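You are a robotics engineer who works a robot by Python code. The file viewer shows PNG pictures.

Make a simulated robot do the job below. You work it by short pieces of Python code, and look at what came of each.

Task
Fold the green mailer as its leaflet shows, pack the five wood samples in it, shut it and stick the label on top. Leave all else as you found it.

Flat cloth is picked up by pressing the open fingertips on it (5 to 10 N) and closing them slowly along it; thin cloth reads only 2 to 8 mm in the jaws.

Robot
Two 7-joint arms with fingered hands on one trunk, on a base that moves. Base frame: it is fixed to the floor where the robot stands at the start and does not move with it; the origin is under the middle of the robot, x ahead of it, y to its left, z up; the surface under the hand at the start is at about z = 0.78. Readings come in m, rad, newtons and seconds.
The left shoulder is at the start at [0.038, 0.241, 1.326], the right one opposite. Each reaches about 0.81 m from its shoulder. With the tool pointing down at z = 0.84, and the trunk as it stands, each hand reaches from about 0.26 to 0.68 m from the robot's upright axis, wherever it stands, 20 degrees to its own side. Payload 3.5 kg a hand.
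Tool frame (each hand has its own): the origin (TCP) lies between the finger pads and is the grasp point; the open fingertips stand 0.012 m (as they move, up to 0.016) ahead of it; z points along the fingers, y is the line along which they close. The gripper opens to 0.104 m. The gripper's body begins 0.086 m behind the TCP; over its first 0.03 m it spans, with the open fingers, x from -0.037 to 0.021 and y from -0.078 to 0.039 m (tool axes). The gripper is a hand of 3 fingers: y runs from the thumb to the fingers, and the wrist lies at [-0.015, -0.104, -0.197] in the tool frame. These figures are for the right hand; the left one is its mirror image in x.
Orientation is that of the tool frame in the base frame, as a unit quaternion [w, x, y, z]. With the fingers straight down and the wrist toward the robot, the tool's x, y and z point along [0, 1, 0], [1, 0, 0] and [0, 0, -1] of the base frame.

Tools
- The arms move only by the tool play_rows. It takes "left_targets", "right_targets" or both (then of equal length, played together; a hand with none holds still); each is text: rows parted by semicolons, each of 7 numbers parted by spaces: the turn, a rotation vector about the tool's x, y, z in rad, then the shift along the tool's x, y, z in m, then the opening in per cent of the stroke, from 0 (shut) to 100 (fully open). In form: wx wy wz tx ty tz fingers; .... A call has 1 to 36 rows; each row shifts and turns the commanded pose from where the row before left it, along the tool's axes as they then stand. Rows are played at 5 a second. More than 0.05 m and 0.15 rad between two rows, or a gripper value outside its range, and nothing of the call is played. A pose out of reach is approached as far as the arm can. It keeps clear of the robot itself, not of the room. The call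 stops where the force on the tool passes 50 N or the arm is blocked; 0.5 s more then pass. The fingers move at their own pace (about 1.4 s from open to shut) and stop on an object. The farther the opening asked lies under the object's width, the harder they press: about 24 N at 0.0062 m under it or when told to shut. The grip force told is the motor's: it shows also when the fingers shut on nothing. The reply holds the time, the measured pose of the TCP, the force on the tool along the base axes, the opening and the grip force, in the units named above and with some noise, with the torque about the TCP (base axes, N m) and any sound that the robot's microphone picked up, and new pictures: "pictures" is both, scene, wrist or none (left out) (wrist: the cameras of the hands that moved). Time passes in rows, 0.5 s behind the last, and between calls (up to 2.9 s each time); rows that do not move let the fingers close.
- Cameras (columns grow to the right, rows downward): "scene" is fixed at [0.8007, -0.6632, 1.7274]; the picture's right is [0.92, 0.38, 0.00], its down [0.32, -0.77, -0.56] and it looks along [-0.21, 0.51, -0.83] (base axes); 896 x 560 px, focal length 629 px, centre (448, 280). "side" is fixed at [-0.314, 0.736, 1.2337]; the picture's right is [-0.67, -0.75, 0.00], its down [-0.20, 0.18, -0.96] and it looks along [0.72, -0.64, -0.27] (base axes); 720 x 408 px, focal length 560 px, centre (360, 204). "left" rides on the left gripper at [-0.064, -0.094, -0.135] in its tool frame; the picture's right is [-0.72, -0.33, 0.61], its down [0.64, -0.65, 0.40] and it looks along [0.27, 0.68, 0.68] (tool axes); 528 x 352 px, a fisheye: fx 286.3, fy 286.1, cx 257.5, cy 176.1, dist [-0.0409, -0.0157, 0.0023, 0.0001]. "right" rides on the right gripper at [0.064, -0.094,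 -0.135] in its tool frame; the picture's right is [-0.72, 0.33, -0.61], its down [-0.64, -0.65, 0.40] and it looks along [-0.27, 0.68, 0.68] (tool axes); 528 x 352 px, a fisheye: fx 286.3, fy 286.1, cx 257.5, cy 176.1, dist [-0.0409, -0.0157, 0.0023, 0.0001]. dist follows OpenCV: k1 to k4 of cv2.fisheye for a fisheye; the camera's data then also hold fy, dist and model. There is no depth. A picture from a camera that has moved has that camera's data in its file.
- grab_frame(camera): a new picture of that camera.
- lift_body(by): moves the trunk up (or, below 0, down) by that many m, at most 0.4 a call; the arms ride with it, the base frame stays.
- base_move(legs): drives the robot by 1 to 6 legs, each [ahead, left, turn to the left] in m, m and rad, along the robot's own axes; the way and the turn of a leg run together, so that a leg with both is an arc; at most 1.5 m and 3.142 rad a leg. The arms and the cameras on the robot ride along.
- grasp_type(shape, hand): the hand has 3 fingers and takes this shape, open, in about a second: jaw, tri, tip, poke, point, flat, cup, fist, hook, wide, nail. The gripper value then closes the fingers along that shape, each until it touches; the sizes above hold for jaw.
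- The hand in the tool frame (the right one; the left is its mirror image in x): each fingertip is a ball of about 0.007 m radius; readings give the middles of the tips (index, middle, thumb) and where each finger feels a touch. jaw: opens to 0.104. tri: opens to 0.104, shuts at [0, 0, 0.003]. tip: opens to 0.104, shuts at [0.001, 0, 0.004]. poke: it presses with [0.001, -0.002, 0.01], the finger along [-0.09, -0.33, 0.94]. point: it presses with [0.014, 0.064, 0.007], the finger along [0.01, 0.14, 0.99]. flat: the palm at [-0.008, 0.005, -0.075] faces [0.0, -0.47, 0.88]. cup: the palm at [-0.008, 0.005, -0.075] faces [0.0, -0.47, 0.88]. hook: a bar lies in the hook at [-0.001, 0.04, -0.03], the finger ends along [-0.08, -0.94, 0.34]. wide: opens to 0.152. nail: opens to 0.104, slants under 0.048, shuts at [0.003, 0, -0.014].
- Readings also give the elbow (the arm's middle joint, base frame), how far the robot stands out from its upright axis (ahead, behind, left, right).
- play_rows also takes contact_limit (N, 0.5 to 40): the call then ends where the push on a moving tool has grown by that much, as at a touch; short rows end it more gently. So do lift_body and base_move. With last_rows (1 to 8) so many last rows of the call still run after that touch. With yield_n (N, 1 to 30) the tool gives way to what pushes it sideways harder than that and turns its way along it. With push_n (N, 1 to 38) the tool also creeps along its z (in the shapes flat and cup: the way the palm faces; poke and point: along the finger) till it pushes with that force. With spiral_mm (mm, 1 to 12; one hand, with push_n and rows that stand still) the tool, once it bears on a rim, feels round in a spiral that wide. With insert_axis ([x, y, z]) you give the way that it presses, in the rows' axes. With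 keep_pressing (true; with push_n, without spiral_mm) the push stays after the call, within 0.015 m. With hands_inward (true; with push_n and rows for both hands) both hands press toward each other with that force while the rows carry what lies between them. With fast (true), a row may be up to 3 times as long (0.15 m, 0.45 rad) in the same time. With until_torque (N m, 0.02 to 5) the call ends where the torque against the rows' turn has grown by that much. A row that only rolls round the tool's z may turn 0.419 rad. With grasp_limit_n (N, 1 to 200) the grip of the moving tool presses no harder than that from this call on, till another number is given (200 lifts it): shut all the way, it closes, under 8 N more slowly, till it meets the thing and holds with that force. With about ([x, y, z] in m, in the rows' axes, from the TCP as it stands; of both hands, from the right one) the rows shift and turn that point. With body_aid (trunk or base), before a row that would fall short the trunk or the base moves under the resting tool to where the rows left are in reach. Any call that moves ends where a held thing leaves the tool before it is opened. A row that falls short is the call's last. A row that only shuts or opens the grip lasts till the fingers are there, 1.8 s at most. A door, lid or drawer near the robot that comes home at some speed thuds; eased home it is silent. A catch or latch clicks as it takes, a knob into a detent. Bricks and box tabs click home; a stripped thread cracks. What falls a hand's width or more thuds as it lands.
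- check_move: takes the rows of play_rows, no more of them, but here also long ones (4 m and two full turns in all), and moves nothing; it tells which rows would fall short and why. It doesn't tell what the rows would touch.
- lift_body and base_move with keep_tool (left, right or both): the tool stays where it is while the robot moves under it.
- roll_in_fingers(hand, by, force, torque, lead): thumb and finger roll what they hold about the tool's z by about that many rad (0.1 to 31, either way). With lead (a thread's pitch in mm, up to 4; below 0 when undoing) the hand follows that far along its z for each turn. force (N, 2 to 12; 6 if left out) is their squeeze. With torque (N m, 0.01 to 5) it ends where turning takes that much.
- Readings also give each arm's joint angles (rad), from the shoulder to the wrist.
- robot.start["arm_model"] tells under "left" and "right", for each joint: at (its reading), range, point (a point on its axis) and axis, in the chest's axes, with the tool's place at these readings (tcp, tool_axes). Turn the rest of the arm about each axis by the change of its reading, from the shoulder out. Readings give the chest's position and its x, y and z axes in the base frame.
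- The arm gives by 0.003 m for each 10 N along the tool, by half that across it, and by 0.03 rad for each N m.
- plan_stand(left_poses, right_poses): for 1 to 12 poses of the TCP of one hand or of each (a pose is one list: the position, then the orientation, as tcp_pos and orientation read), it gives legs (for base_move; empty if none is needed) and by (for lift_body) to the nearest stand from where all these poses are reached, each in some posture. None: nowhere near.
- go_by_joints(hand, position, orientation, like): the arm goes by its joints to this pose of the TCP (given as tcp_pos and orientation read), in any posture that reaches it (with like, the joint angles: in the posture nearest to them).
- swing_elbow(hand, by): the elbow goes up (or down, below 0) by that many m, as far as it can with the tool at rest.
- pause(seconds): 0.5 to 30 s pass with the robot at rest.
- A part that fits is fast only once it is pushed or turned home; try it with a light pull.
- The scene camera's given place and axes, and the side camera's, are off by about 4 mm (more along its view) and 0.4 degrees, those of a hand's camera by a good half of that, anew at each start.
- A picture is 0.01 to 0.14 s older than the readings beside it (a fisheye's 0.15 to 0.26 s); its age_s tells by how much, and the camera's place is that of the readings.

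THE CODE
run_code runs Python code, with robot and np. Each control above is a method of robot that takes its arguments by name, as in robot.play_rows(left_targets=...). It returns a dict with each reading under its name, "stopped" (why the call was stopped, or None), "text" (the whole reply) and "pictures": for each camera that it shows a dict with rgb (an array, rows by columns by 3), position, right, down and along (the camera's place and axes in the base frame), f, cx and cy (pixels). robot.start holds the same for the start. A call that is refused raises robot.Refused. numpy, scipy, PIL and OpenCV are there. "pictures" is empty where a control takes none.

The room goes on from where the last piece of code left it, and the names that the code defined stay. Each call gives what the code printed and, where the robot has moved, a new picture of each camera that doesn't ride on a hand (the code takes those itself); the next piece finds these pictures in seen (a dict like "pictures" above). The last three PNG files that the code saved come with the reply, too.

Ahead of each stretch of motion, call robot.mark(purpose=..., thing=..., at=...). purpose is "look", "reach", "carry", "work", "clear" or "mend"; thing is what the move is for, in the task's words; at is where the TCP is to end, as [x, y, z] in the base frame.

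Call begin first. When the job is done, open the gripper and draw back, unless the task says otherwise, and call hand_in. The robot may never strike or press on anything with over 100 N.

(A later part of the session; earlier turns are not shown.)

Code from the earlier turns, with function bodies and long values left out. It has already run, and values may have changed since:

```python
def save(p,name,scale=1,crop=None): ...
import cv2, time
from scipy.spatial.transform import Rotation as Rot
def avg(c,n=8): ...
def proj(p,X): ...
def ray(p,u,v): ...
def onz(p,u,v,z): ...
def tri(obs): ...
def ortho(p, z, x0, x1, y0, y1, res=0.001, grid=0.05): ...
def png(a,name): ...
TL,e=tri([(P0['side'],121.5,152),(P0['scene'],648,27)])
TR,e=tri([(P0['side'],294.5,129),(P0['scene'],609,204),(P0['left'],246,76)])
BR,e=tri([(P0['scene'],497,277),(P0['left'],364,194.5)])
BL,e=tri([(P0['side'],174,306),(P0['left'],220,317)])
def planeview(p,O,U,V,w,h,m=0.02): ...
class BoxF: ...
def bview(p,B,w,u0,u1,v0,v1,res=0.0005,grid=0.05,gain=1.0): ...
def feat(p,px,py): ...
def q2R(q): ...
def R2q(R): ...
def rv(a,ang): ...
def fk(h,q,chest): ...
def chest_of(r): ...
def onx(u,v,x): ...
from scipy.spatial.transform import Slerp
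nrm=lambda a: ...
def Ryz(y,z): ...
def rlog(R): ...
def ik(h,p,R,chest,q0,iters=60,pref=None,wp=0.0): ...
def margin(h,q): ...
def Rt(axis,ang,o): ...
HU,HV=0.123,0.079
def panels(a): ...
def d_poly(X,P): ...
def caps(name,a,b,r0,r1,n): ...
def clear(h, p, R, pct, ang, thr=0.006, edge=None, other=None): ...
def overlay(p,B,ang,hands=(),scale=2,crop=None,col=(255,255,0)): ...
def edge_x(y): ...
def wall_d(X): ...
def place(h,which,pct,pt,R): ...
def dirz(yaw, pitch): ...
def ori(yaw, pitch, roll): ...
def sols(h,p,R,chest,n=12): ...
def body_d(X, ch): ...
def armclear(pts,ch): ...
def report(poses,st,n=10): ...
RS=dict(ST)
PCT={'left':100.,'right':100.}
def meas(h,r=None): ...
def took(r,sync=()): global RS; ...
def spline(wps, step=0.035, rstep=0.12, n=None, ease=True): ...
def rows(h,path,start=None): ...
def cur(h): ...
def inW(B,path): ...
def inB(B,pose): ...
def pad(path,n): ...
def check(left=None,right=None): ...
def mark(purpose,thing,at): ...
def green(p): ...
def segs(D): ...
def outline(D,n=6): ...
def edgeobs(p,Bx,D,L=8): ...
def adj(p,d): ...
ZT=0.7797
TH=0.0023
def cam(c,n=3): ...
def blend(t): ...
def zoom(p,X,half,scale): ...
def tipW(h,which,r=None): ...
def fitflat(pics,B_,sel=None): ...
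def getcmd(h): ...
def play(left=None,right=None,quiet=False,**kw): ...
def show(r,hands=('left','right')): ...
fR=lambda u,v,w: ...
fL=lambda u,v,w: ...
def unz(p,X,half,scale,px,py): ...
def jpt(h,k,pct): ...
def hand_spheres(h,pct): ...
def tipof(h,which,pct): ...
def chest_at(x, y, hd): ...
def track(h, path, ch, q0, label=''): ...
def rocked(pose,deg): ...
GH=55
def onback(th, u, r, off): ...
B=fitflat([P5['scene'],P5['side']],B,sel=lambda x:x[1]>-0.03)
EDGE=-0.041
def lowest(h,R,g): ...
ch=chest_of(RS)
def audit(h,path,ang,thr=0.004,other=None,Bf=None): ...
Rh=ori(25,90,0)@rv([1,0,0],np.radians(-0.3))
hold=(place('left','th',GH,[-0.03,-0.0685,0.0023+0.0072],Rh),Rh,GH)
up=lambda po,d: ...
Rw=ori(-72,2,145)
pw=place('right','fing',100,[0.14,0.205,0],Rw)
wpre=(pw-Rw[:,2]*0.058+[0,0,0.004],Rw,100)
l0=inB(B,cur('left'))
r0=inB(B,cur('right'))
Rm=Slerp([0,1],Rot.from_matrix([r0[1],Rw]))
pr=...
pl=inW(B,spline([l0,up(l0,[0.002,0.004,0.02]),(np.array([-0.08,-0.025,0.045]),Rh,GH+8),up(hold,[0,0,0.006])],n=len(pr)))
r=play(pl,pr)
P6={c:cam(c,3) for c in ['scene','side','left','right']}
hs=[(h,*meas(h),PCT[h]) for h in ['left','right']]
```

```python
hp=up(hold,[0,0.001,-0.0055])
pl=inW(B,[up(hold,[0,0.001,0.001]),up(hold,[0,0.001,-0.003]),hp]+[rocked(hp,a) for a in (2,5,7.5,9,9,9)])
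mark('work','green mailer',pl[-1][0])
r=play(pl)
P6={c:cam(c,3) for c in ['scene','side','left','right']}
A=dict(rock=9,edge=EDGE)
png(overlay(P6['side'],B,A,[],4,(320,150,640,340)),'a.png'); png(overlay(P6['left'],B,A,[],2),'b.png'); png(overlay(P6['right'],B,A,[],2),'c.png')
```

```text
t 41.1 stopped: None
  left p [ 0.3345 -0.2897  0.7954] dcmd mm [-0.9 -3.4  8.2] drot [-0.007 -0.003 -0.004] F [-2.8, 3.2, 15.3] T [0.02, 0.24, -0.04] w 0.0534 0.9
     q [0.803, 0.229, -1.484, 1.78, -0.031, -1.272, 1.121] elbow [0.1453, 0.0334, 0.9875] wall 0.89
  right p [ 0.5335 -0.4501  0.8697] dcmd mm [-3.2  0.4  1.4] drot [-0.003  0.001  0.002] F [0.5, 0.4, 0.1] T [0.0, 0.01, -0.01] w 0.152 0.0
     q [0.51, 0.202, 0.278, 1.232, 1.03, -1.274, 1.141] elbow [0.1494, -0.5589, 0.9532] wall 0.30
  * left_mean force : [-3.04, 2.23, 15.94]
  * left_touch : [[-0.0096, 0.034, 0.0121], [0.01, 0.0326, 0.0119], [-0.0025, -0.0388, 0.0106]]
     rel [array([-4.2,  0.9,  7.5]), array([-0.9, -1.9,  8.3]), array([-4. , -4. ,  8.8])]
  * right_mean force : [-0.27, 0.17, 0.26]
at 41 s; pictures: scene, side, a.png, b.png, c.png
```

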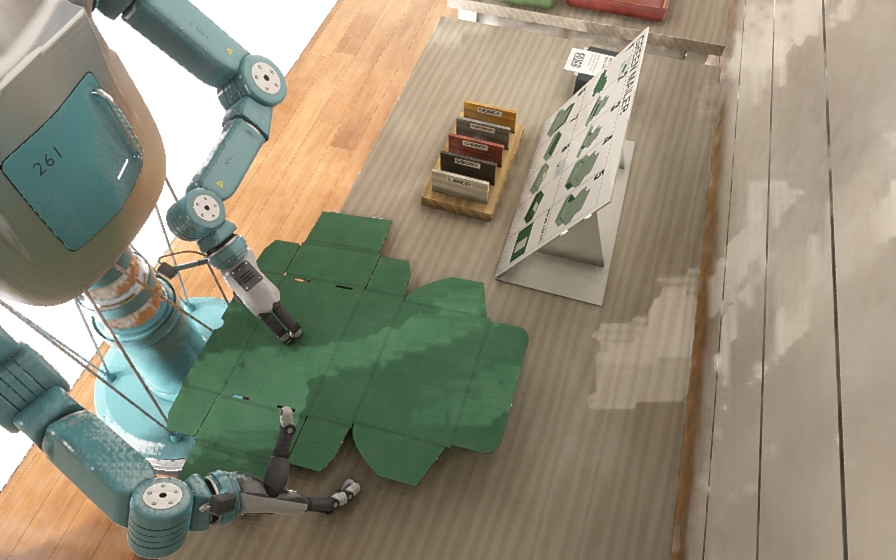

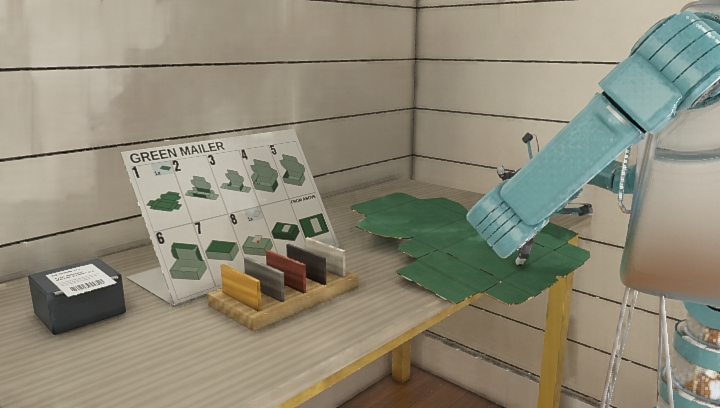

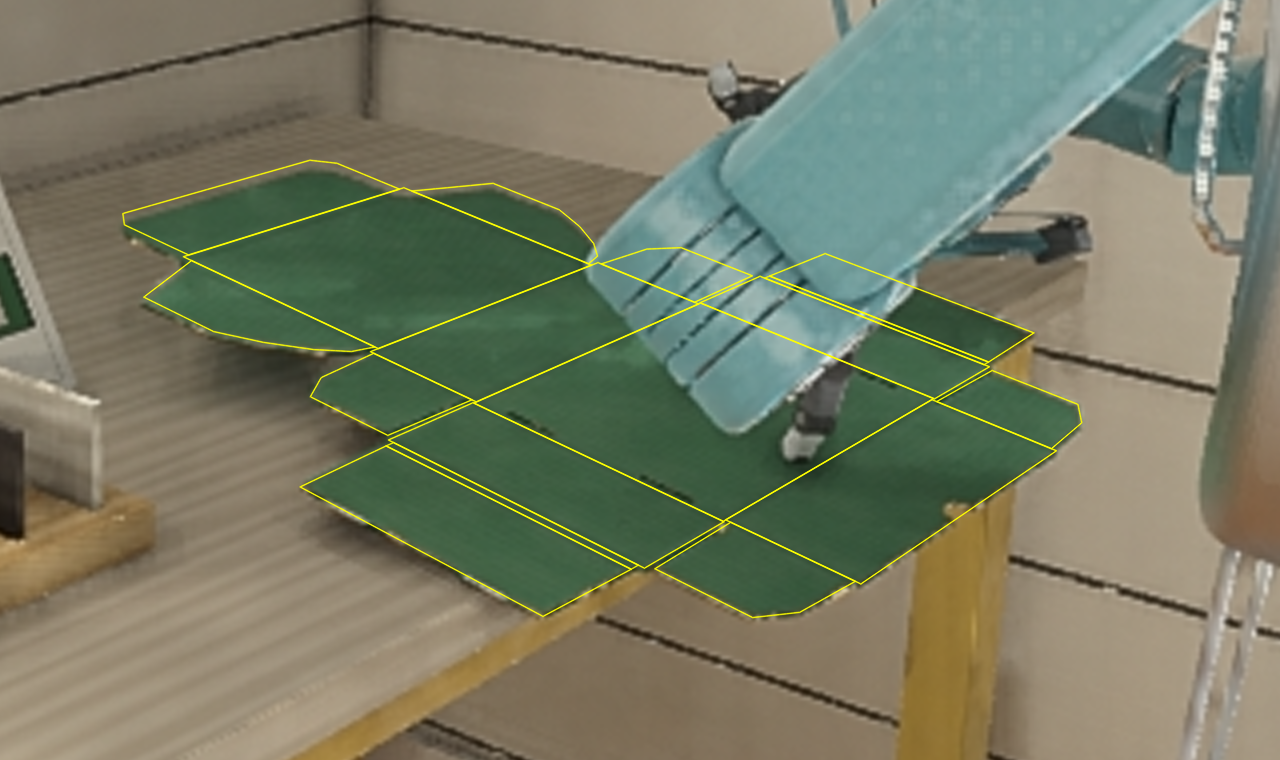

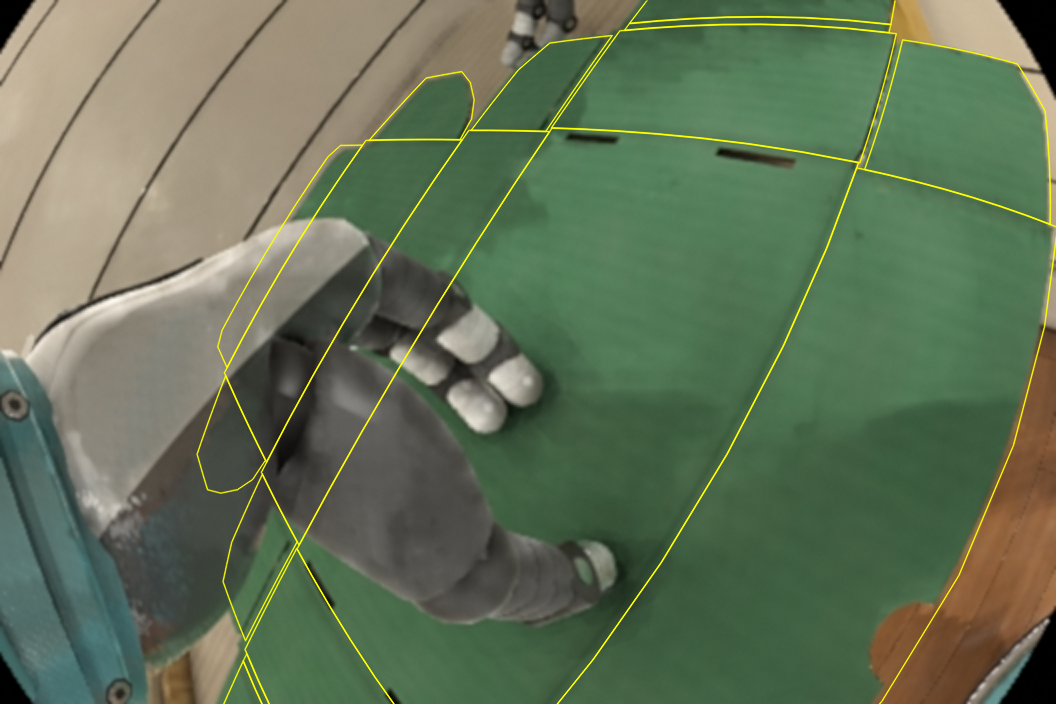

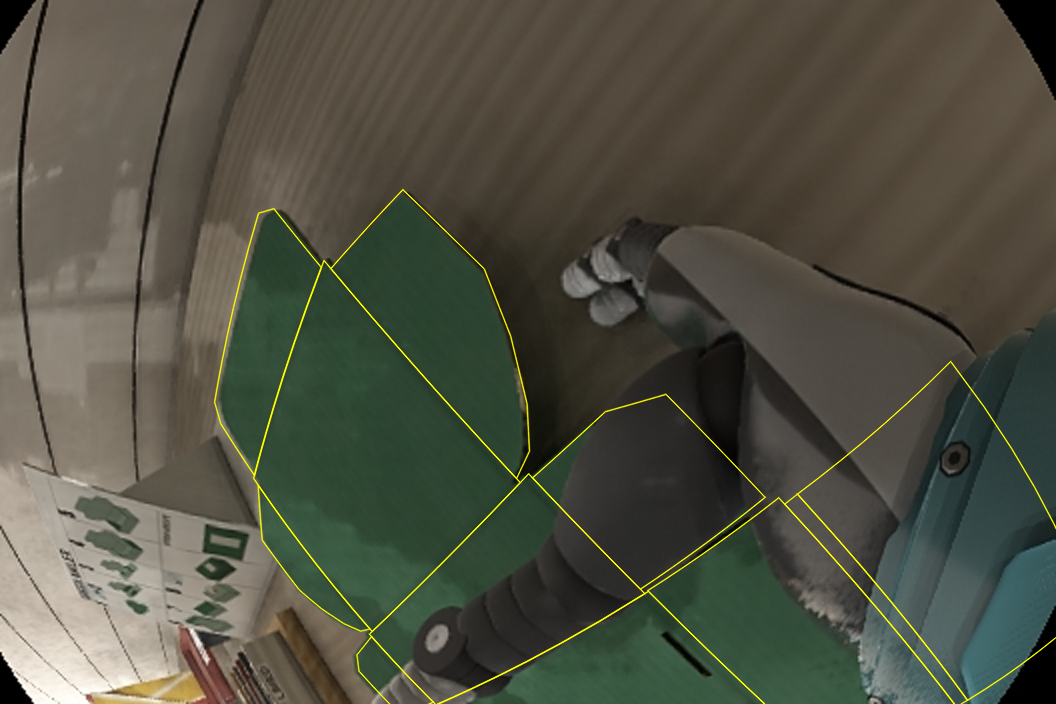

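```python
wing=up((place('right','fing',100,[0.136,0.203,0],Rw)*[1,1,0]+[0,0,pw[2]],Rw,100),[0.0,0.002,0])
pr=inW(B,spline([inB(B,cur('right')),wing],step=0.018))
audit('right',pr,A,0.001)
mark('reach','green mailer',pr[-1][0])
r=play(right=pr+[pr[-1]]*2)
P6={c:cam(c,2) for c in ['scene','right']}
png(overlay(P6['right'],B,A,[],2),'c.png')
```

```text
right 3 ['idx2-wR -3']
   right 4 ['idx2-wR -7']
t 43.6 stopped: None
  left p [ 0.3345 -0.2898  0.7957] dcmd mm [-0.9 -3.5  8.5] drot [-0.01  -0.006 -0.003] F [-1.9, 1.7, 15.0] T [0.02, 0.15, -0.02] w 0.0552 0.3
     q [0.803, 0.229, -1.484, 1.782, -0.033, -1.274, 1.122] elbow [0.1444, 0.0303, 0.9817] wall 0.89
  right p [ 0.548  -0.3903  0.8632] dcmd mm [-1.1 -0.4  1. ] drot [-0.007 -0.002  0.001] F [-0.5, -1.6, 3.1] T [-0.18, 0.0, -0.05] w 0.152 0.0
     q [0.529, 0.209, 0.047, 1.21, 1.065, -1.089, 1.251] elbow [0.1576, -0.5569, 0.9576] wall 0.30
  * left_mean force : [-3.11, 2.13, 15.67]
  * left_touch : [[-0.0107, 0.0349, 0.0116], [0.0108, 0.0344, 0.0113], [-0.0034, -0.0395, 0.0119]]
     rel [array([-4.7,  1.7,  8.1]), array([-0.7, -0.7,  8.1]), array([-3.9, -4.8,  8.2])]
  * right_mean force : [-0.54, -0.72, 1.62]
  * right_touch : [None, [-0.0156, 0.0915, -0.0297], None]
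     rel [None, array([ -4.1,   9.8, -16.4]), None]
at 44 s; pictures: scene, side, c.png
```

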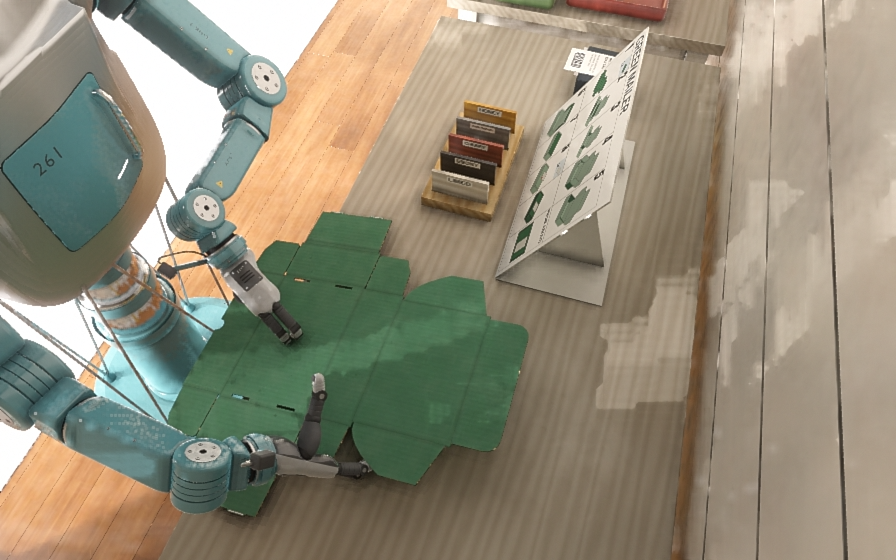

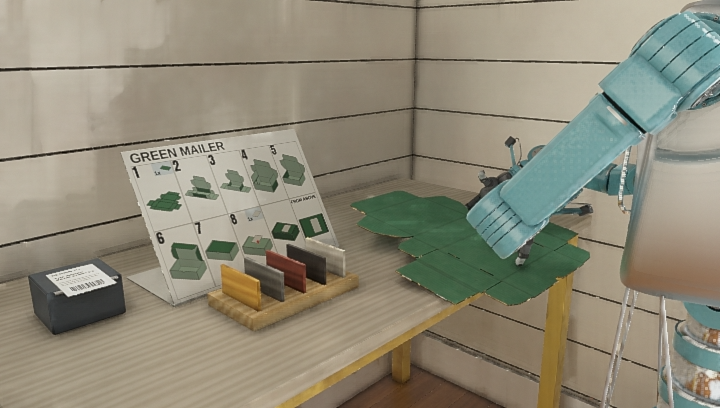

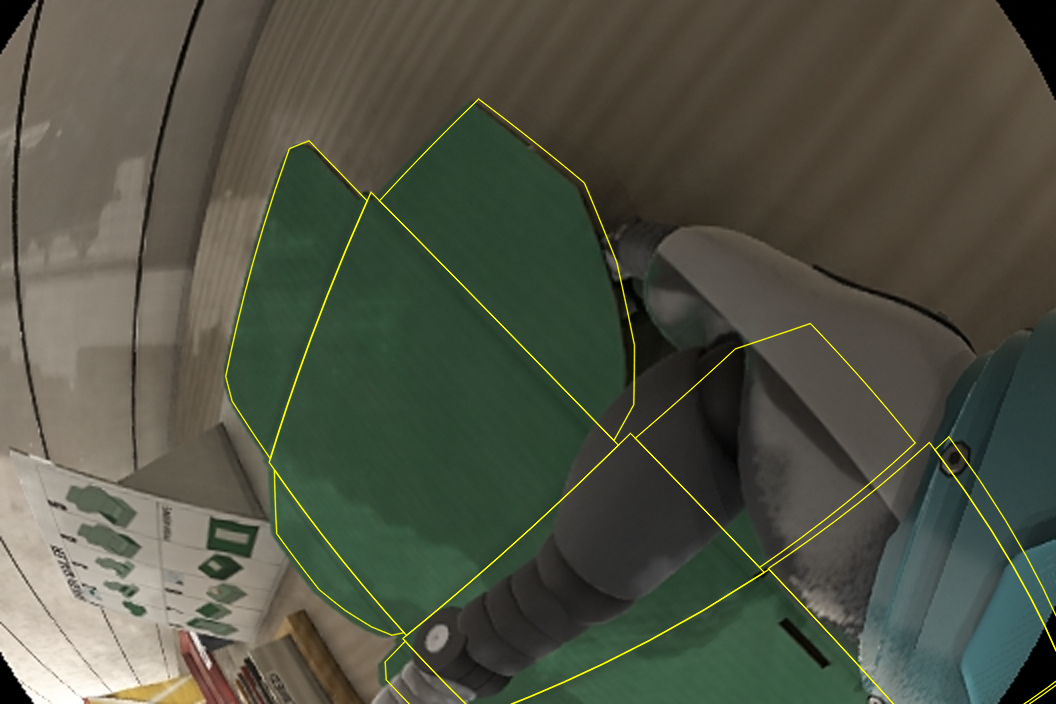

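```python
Rh2=ori(25,90,0)@rv([1,0,0],np.radians(-0.5))
hp2=(place('left','th',100,[-0.03,-0.0675,0.0023+0.0072-0.0075],Rh2),Rh2,100); print(hp2[0]+Rh2@tipof('left','fing',100))
l0=inB(B,cur('left'))
pl=[]
for t in np.linspace(0,1,8)[1:]:
    g=GH+(100-GH)*t; pl.append(rocked((hp[0]*(1-t)+hp2[0]*t,Rh2,g),9*(1-t)))
pl=inW(B,pl+[pl[-1]]*3)
r0=inB(B,cur('right'))
pr=inW(B,[up(r0,np.array([0,-0.004,0.012])*t) for t in np.linspace(0,1,8)[1:]])
mark('work','green mailer',pr[-1][0])
r=play(pl,pr)
P6={c:cam(c,2) for c in ['scene','side','left','right']}
A=dict(B=22,edge=EDGE)
png(overlay(P6['side'],B,A,[],4,(320,150,640,340)),'a.png'); png(overlay(P6['left'],B,A,[],2),'b.png'); png(overlay(P6['right'],B,A,[],2),'c.png')
```

```text
[0.0173 0.0395 0.0016]
t 46.2 stopped: None
  left p [ 0.3599 -0.2963  0.7905] dcmd mm [ 2.  -2.4  6.3] drot [-0.004 -0.016 -0.004] F [-0.2, 0.6, 11.4] T [-0.02, -0.26, 0.06] w 0.0981 0.2
     q [0.876, 0.171, -1.424, 1.63, 0.209, -1.213, 1.035] elbow [0.1645, 0.0164, 1.0031] wall 0.87
  right p [ 0.5458 -0.3907  0.8731] dcmd mm [ 0.7 -0.4 -1.1] drot [0.001 0.004 0.001] F [-0.5, -1.3, -2.3] T [0.1, 0.17, -0.07] w 0.1519 0.1
     q [0.517, 0.215, 0.049, 1.262, 1.058, -1.112, 1.295] elbow [0.1527, -0.5562, 0.9559] wall 0.30
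  * left_mean force : [-0.63, 0.78, 10.49]
  * left_touch : [[-0.0059, 0.0577, 0.0093], [0.0086, 0.0721, 0.0094], [-0.0004, -0.0629, 0.0065]]
     rel [array([ 0.6, -0.7,  5.8]), array([-2.5,  4.7,  7.4]), array([0.2, 0.7, 6.5])]
  * right_mean force : [-0.56, -0.48, -2.84]
  * right_touch : [[0.0102, 0.0667, -0.0369], None, None]
     rel [array([  2.8, -16.1, -21.8]), None, None]
at 46 s; pictures: scene, side, a.png, b.png, c.png
```

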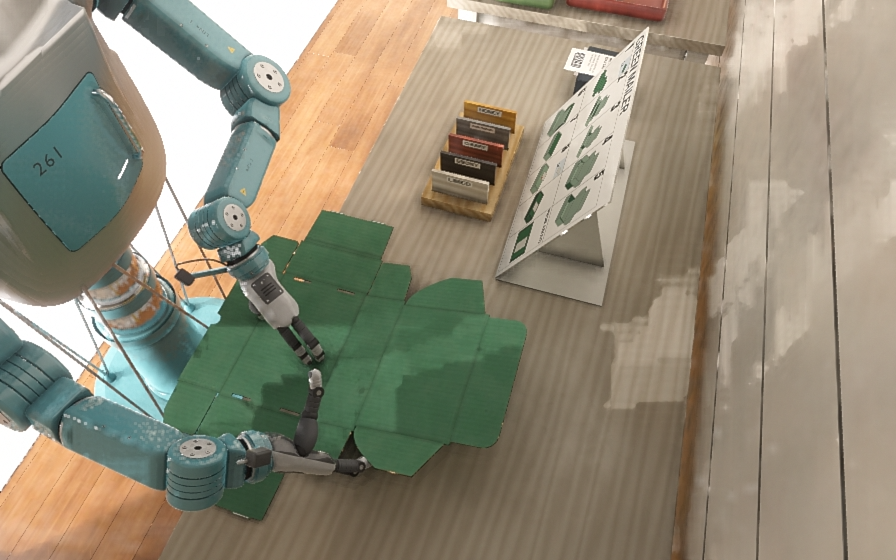

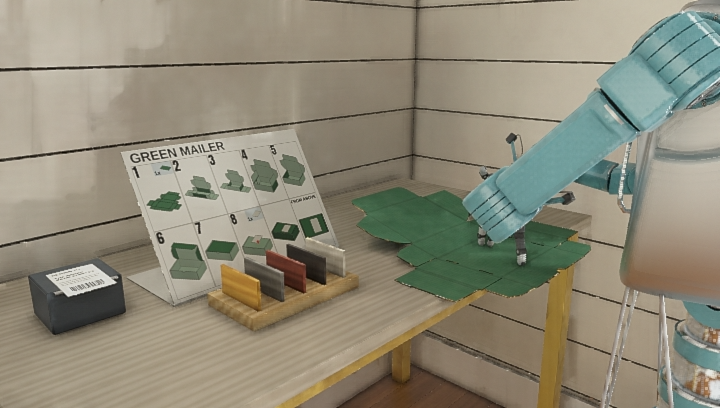

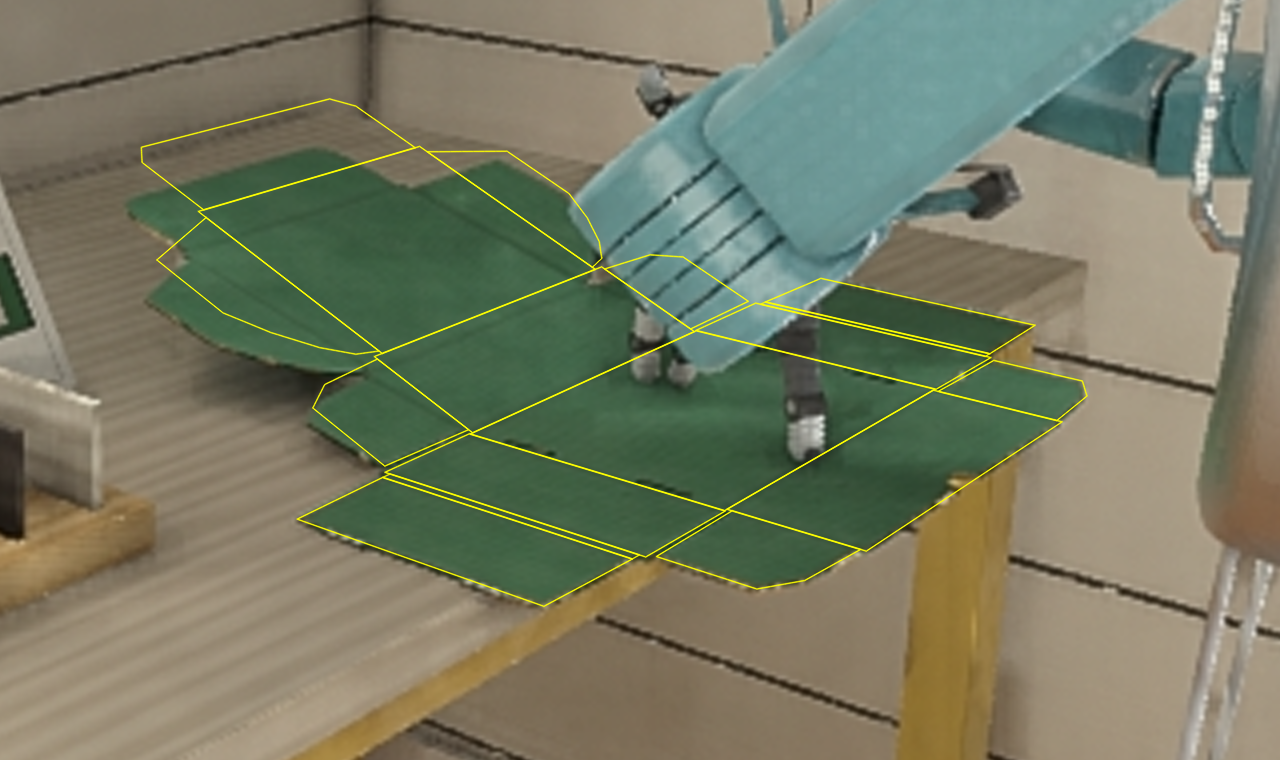

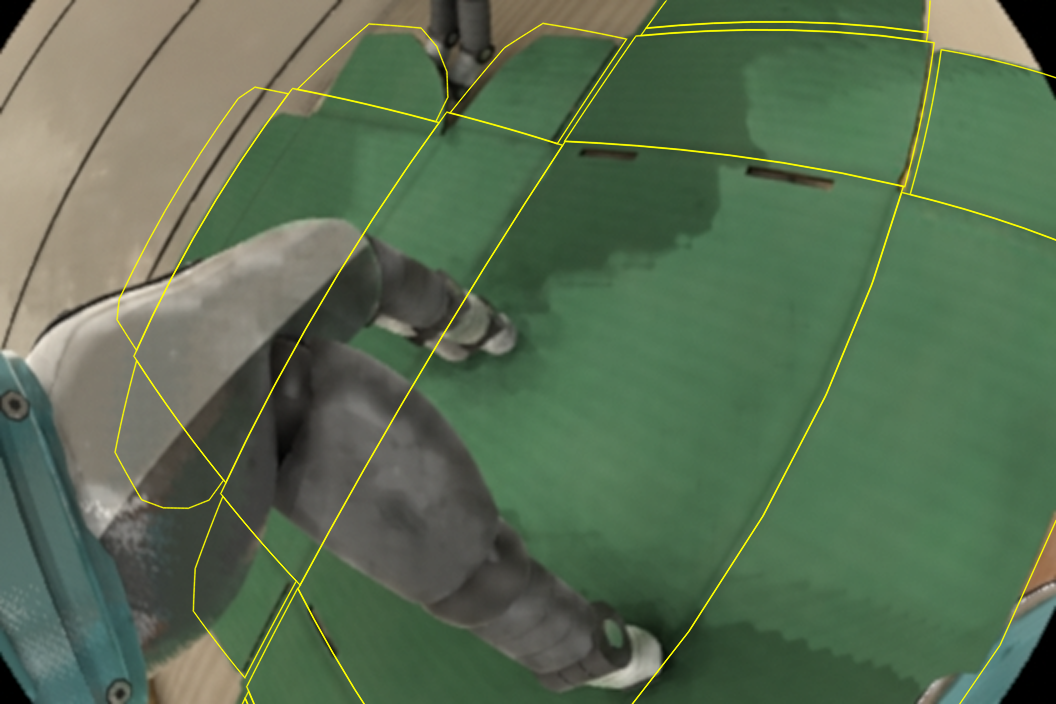

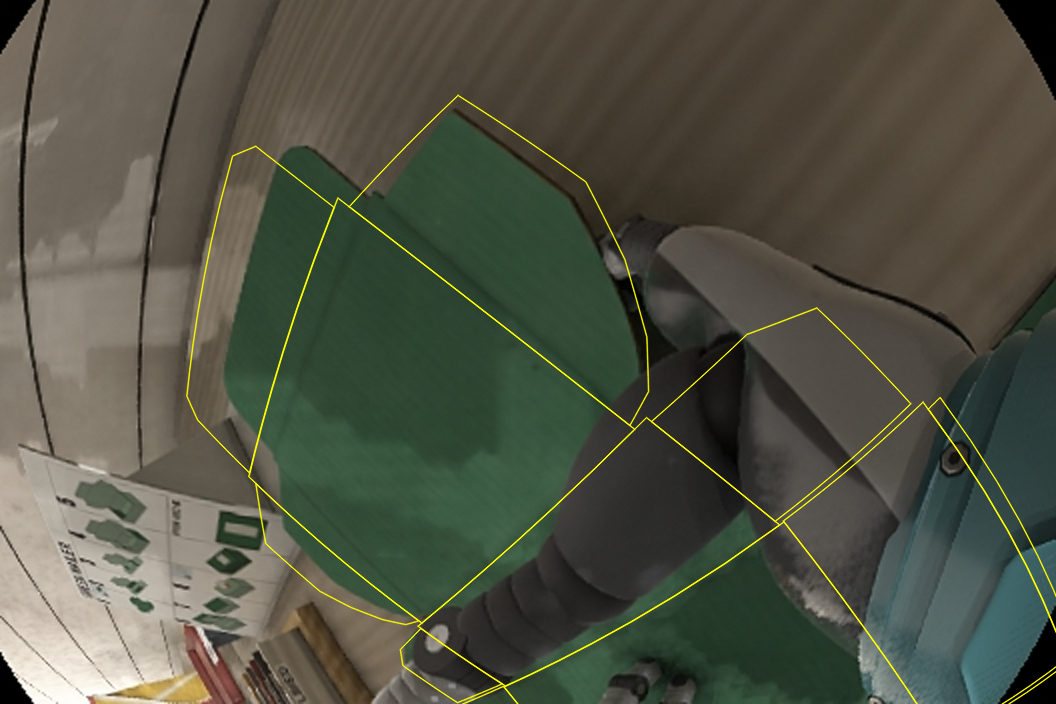

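```python
from scipy.optimize import minimize
def pixrays(p):
    H,W=p['rgb'].shape[:2]; v,u=np.mgrid[:H,:W].astype(np.float32)
    x=(u-p['cx'])/p['f']; y=(v-p['cy'])/p.get('fy',p['f'])
    if p.get('model')=='fisheye':
        thd=np.hypot(x,y); k=p['dist']; th=thd.copy()
        for i in range(12): th=thd/(1+k[0]*th**2+k[1]*th**4+k[2]*th**6+k[3]*th**8)
        s=np.sin(th)/np.maximum(thd,1e-9); d=np.stack([x*s,y*s,np.cos(th)],-1)
    else:
        d=np.stack([x,y,np.ones_like(x)],-1); d/=np.linalg.norm(d,axis=-1,keepdims=True)
    return (d@np.stack([p['right'],p['down'],p['along']])).astype(np.float32)
def robot_spheres(r=None):
    r=r or RS; C=[];Rr_=[]
    for h in ['left','right']:
        p,R=meas(h,r); N,c,rad=hand_spheres(h,PCT[h]); keep=np.arange(len(c))%2==0; keep[-6:]=True
        C+=list((p+c@R.T)[keep]); Rr_+=list(rad[keep]+0.005)
        pts=fk(h,r[h+'_joint angles'],chest_of(r))[2]
        for a,b in [(1,3),(3,5)]:
            C+=list(np.linspace(pts[a],pts[b],9)); Rr_+=[0.068]*9
    return np.array(C),np.array(Rr_)
def prep(p):
    a=cv2.GaussianBlur(p['rgb'].astype(np.float32),(0,0),0.6)+3
    gr=np.log(a[...,1]/a[...,0]); gb=np.log(a[...,1]/a[...,2])
    G=np.clip((gr+0.02)/0.3,0,1)*(gb>0.07+0.2*gr)
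    d=pixrays(p); C,rad=robot_spheres(); M=np.zeros(G.shape,bool)
    for c,rr in zip(C,rad):
        e=c-p['position']; n=np.linalg.norm(e)
        if n>rr*1.05: M|=(d@(e/n).astype(np.float32))>np.sqrt(1-(rr/n)**2)
    Wt=np.ones(G.shape,np.float32); Wt[M&(G<0.9)]=0; Wt[p['rgb'].max(2)<6]=0
    # leave out the leaflet's print
    Q=np.concatenate([np.linspace(a_,b_,12) for a_,b_ in [(TL,TR),(TR,BR),(BR,BL),(BL,TL)]]); uv=proj(p,Q); uv=uv[uv[:,0]>-900]
    if len(uv)>3: cv2.fillPoly(Wt,[uv.astype(np.int32)],0)
    return G.astype(np.float32),Wt
def render(p,Bf,ang,ss=2):
    H,W=p['rgb'].shape[:2]; im=np.zeros((H*ss,W*ss),np.uint8); n=6 if p.get('model') else 2
    for k,Pp in panels(ang).items():
        t=np.linspace(0,1,n,endpoint=False)[None,:,None]; Q=(Pp[:,None]*(1-t)+np.roll(Pp,-1,0)[:,None]*t).reshape(-1,3)
        uv=proj(p,Bf.W(Q)); uv=uv[uv[:,0]>-900]
        if len(uv)>2: cv2.fillPoly(im,[np.round(((uv+0.5)*ss-0.5)*16).astype(np.int32)],255,cv2.LINE_8,4)
    return cv2.resize(im,(W,H),interpolation=cv2.INTER_AREA).astype(np.float32)/255
def fit(pics,Bf,ang,free,steps=(8,4,2,1,0.5),verbose=True):
    pre=[prep(p) for p in pics]; ang=dict(ang); st=dict(ang,x=0.,y=0.,yaw=0.)
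    def mk(s):
        o=Bf.W([s['x']*1e-3,s['y']*1e-3,0]); return BoxF(o[0],o[1],Bf.deg+s['yaw']*0.4,ZT),{k:v for k,v in s.items() if k not in('x','y','yaw')}
    def cost(s):
        b,a=mk(s); return sum(float((np.abs(render(p,b,a)-G)*Wt).sum())*(0.5 if p.get('model') else 1) for p,(G,Wt) in zip(pics,pre))
    c=cost(st); moves=[{k:1} for k in free]
    for a_,b_,f in [('B','lid',-1),('B','lid',-1.5),('lid','tuck',-1),('lid','tuck',-3),('oR','iR',-1),('oL','iL',-1),('oR','iR',-2),('oL','iL',-2)]:
        if a_ in free and b_ in free: moves.append({a_:1,b_:f})
    for d in steps:
        for it in range(6):
            imp=False
            for mv in moves:
                for sg in (1,-1):
                    ok=False
                    while True:
                        s=dict(st)
                        for k,f in mv.items(): s[k]=s.get(k,0)+sg*d*f*(0.5 if k in('x','y','yaw','rock') else 1)
                        c2=cost(s)
                        if c2<c-0.5: st,c,imp,ok=s,c2,True,True
                        else: break
                    if ok: break
            if not imp: break
    b,a=mk(st)
    if verbose: print('fit',b.o[:2],round(b.deg,2),'shift mm',st['x'],st['y'],{k:round(v,1) for k,v in a.items() if k!='edge'},'cost %.0f'%c)
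    return b,a
def snap(n=2): return {c:cam(c,n) for c in ['scene','side','left','right']}
def sheet(P_,Bf,ang,name='a.png'):
    c=Bf.W([0,0.03,0.08]); ims=[]
    for k,half,sc in [('scene',190,2),('side',127,3)]:
        u,v=proj(P_[k],c).astype(int); H,W=P_[k]['rgb'].shape[:2]; u=int(np.clip(u,half,W-half)); v=int(np.clip(v,half,H-half))
        ims.append(cv2.resize(overlay(P_[k],Bf,ang,[],sc,(u-half,v-half,u+half,v+half)),(760,760)))
    ims2=[cv2.resize(overlay(P_[k],Bf,ang,[],2),(760,507),interpolation=cv2.INTER_AREA) for k in ['left','right']]
    png(np.concatenate([np.concatenate(ims,1),np.concatenate(ims2,1)],0),name)
t=time.time()
B,A=fit(list(P6.values()),B,dict(B=12,wR=15,edge=EDGE),['B','lid','wR','x','y','yaw','tuck'],steps=(4,2,1,0.5)); print(time.time()-t)
sheet(P6,B,A)
```

```text
fit [ 0.374  -0.2967] 5.28 shift mm -1.0 1.25 {'B': 14, 'wR': 22, 'tuck': 0.5, 'lid': 1.0} cost 4543
20.58137273788452
at 46 s; pictures: a.png
```

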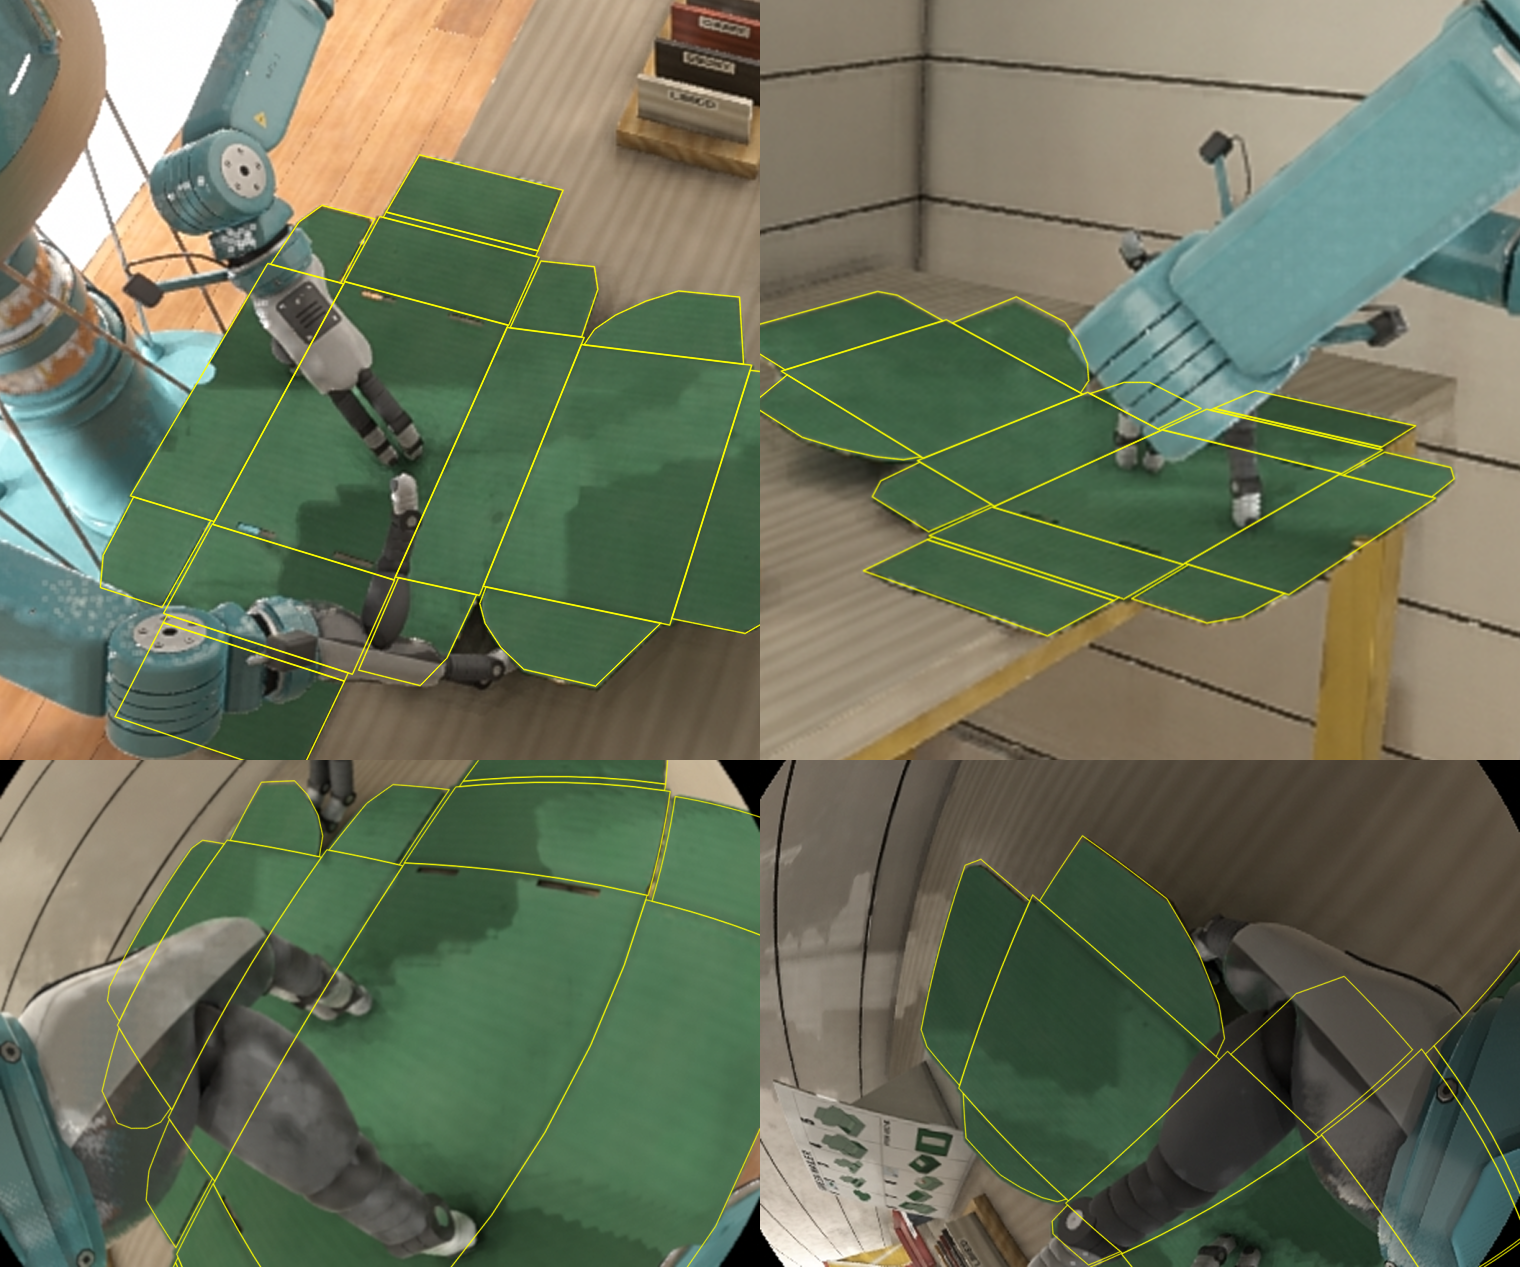

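```python
def sdist(h,pose,ang,names,parts=None):
    # least gap of the hand to the named panels
    N,C,r=hand_spheres(h,pose[2]); X=pose[0]+C@pose[1].T; Pn=panels(ang)
    k=np.array([parts is None or n[:3] in parts for n in N])
    return min((d_poly(X[k],Pn[n])-r[k]-TH/2).min() for n in names)
def backpose(th,u,rad,R_,g):
    t=np.radians(th); n=np.array([0,-np.sin(t),np.cos(t)])
    p=place('right','idx',g,onback(th,u,rad,0.0),R_)
    off=max((p+R_@tipof('right',k,g)-[0,HV,0.001])@n for k in ['idx','mid'])+0.0075
    return (p-n*off,R_,g)
keys=[(25,0.118,ori(-77,-3,141),100),(40,0.105,ori(-84,-10,133),95),(60,0.098,ori(-93,-10,120),85),(80,0.095,ori(-101,-3,105),76),(102,0.095,ori(-106,8,88),70)]
KP=[]
for th,u,R_,g in keys:
    po=backpose(th,u,0.118,R_,g); KP.append(po)
    wmin=[w for w in range(0,60,2) if all(sdist('right',po,dict(B=th,wR=w2),['wR'],['idx','mid','pal'])>-0.001 for w2 in (w,w+4,w+8))][0]
    print(th,'wing',wmin,clear('right',*po,dict(B=th,wR=wmin),0.005,edge=EDGE,other=inB(B,cur('left'))))
pr=inW(B,spline([inB(B,cur('right'))]+KP,step=0.016,rstep=0.08)); print(len(pr))
track('right',pr,chest_of(RS),RS['right_joint angles']); check(right=pr)
for th in (100,110,115): print(th,clear('left',*inB(B,meas('left')),100,dict(B=th),0.02))
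```

```text
25 wing 36 ['idx3-lid 1', 'idx1-wR 0']
Traceback (most recent call last):
  File "code39", line 16, in <module>
    wmin=[w for w in range(0,60,2) if all(sdist('right',po,dict(B=th,wR=w2),['wR'],['idx','mid','pal'])>-0.001 for w2 in (w,w+4,w+8))][0]
         ~~~~~~~~~~~~~~~~~~~~~~~~~~~~~~~~~~~~~~~~~~~~~~~~~~~~~~~~~~~~~~~~~~~~~~~~~~~~~~~~~~~~~~~~~~~~~~~~~~~~~~~~~~~~~~~~~~~~~~~~~~~~~^^^
IndexError: list index out of range
at 46 s; pictures: none, as the robot has not moved
```

```python
def tabled(h,pose):
    N,C,r=hand_spheres(h,pose[2]); X=pose[0]+C@pose[1].T
    return (np.where(X[:,1]>EDGE,X[:,2],np.hypot(X[:,1]-EDGE,np.maximum(X[:,2],0)))-r).min()
def signed(h,pose,Pp):
    # for spheres over the panel: how far each reaches past its outer face
    N,C,r=hand_spheres(h,pose[2]); X=pose[0]+C@pose[1].T
    return N,d_poly(X,Pp)-r-TH/2
prev=np.array([-72,2,145,100,0.139,0.13]); KP=[]; sh=B.B(fk('right',np.zeros(7),chest_of(RS))[2][1])
for th,wR in [(25,22),(40,18),(60,12),(80,10),(102,10)]:
    def mkp(x): return backpose(th,x[4],x[5],ori(*x[:3]),x[3])
    def cst(x):
        po=mkp(x); a=dict(B=th,wR=wR); Pn=panels(a); N,C,r=hand_spheres('right',po[2]); X=po[0]+C@po[1].T
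        nt=np.array([n not in('idx3','mid3') for n in N]); c=0
        for nme,mg in [('wR',0.003),('eBR',0.005),('lid',0.002),('B',0.002),('oR',0.01),('iR',0.01)]:
            c+=(np.maximum(mg-(d_poly(X[nt],Pn[nme])-r[nt]-TH/2),0)**2).sum()*3e5
        c+=max(0.005-tabled('right',po),0)**2*1e6
        wr=po[0]+po[1]@[-0.015,-0.104,-0.197]; d=np.linalg.norm(wr-sh); c+=max(d-0.53,0)**2*1e4+max(0.36-d,0)**2*1e3
        c+=(((x-prev)/[15,15,20,25,0.02,0.015])**2).sum()*0.5+(max(x[4]-0.118,0)/0.008)**2+max(x[3]-100,0)**2+(max(0.108-x[5],0)/0.004)**2+(max(x[5]-0.135,0)/0.004)**2
        return c
    s=minimize(lambda z:cst(prev+z*[10,10,10,10,0.01,0.01]),np.zeros(6),method='Powell',options=dict(xtol=0.02,ftol=1e-3)); x=prev+s.x*[10,10,10,10,0.01,0.01]; x[3]=min(x[3],100)
    po=mkp(x); KP.append(po); prev=x
    print(th,x.round(3),'%.1f'%s.fun,clear('right',*po,dict(B=th,wR=wR),0.005,edge=EDGE,other=inB(B,cur('left'))))
pr=inW(B,spline([inB(B,cur('right'))]+KP,step=0.016,rstep=0.08)); print(len(pr))
track('right',pr,chest_of(RS),RS['right_joint angles']); check(right=pr)
for th in (100,110,115): print(th,clear('left',*inB(B,meas('left')),100,dict(B=th),0.02))
```

```text
25 [-73.154 -13.63  148.35   79.248   0.122   0.127] 1.5 ['mid3-lid 3', 'idx3-wR 3']
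40 [-75.903 -16.864 152.011  75.914   0.119   0.127] 0.1 ['mid3-lid -0', 'mid3-wR 0']
60 [-77.611 -17.782 153.837  74.639   0.118   0.127] 0.0 ['mid3-lid -0', 'mid3-wR 0']
80 [-81.079 -18.371 153.763  72.193   0.118   0.126] 0.0 ['mid3-lid -0', 'mid3-wR 0']
102 [-88.19  -16.812 153.291  70.467   0.118   0.125] 0.1 ['mid3-lid -0', 'mid3-wR -0']
16
 err 0.000 margin 0.46 wall 0.27 body 0.12 elbow z 0.95 q [ 0.35  0.32  0.22  1.5   1.53 -1.55  1.35]
every row is in reach
right fingertips at the last pose, as now bent (base frame): [[0.472, -0.417, 0.883], [0.456, -0.415, 0.876], [0.395, -0.464, 1.022]]
100 ['th3-floor -1', 'th3-F 6', 'mid1-B 13', 'mid1-lid 17', 'th3-table 1']
110 ['th3-floor -1', 'th3-F 6', 'mid1-B 2', 'mid1-lid 4', 'th3-table 1']
115 ['th3-floor -1', 'th3-F 6', 'mid1-B -4', 'palm-lid -4', 'th3-table 1']
at 46 s; pictures: scene, side
```

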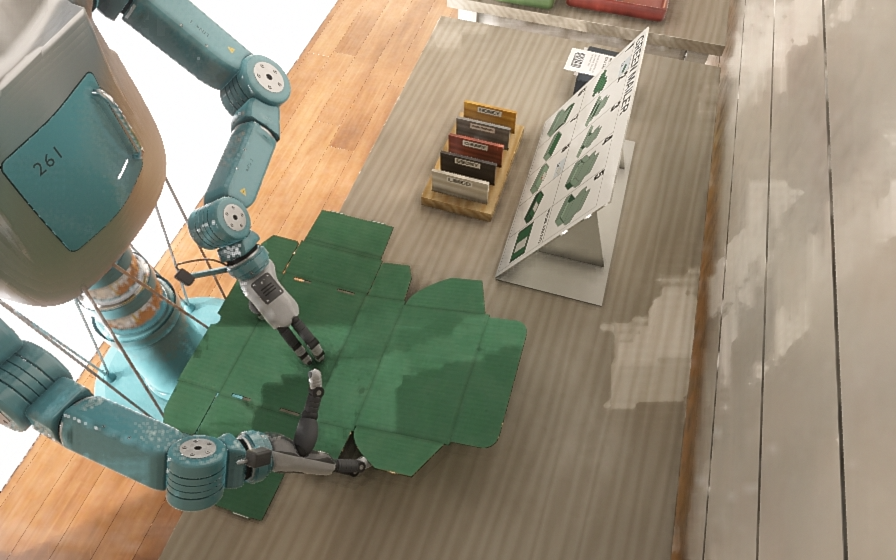

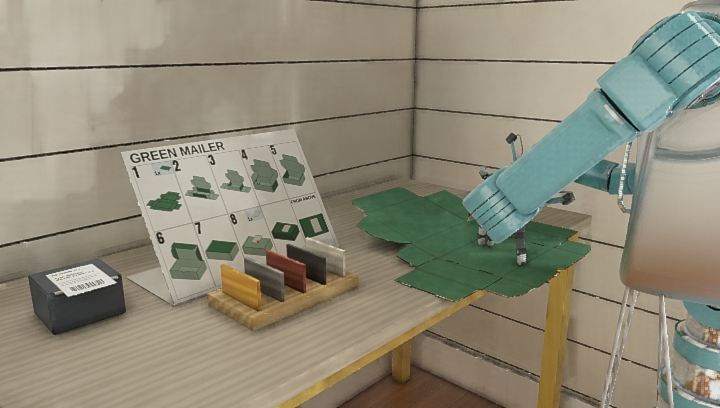

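```python
pr=inW(B,spline([inB(B,cur('right'))]+KP[:3],step=0.016,rstep=0.08))
l0=cur('left'); pl=[up(l0,[0,0,-0.002]),up(l0,[0,0,-0.004])]
mark('work','green mailer',pr[-1][0])
r=play(pl,pr+[pr[-1]]*2)
P6=snap(); B,A=fit(list(P6.values()),B,dict(B=58,wR=15,edge=EDGE),['B','lid','wR','x','y','yaw'],steps=(4,2,1)); sheet(P6,B,A)
```

```text
t 49.1 stopped: None
  left p [ 0.3615 -0.298   0.7929] dcmd mm [ 3.6 -4.1 12.7] drot [-0.006 -0.02  -0.004] F [2.1, -1.1, 22.3] T [0.02, -0.2, 0.1] w 0.0928 0.3
     q [0.88, 0.168, -1.419, 1.628, 0.208, -1.213, 1.033] elbow [0.164, 0.0156, 1.0001] wall 0.87
  right p [ 0.5055 -0.4116  0.9339] dcmd mm [ 0.2 -0.1  0.1] drot [-0.002 -0.01  -0.005] F [2.4, -2.0, -2.5] T [-0.17, -0.11, -0.09] w 0.1361 15.1
     q [0.473, 0.29, 0.131, 1.274, 1.482, -1.306, 1.295] elbow [0.1428, -0.5854, 0.9542] wall 0.28
  * left_mean force : [1.14, -0.33, 22.93]
  * left_touch : [None, [0.0101, 0.061, 0.0113], [-0.0031, -0.0651, 0.0081]]
     rel [None, array([-1. ,  1.7,  7.7]), array([-3.5, -6. ,  7.4])]
  * right_mean force : [2.91, -2.72, -1.91]
  * right_touch : [[0.0029, 0.0624, -0.0036], [-0.0132, 0.0714, -0.0069], None]
     rel [array([-2.8, -5.1,  1.4]), array([-3.4, -5.8,  1.5]), None]
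fit [ 0.374  -0.2967] 5.28 shift mm 0.0 0.0 {'B': 56, 'wR': 19, 'lid': 0.0} cost 6951
at 50 s; pictures: scene, side, a.png
```

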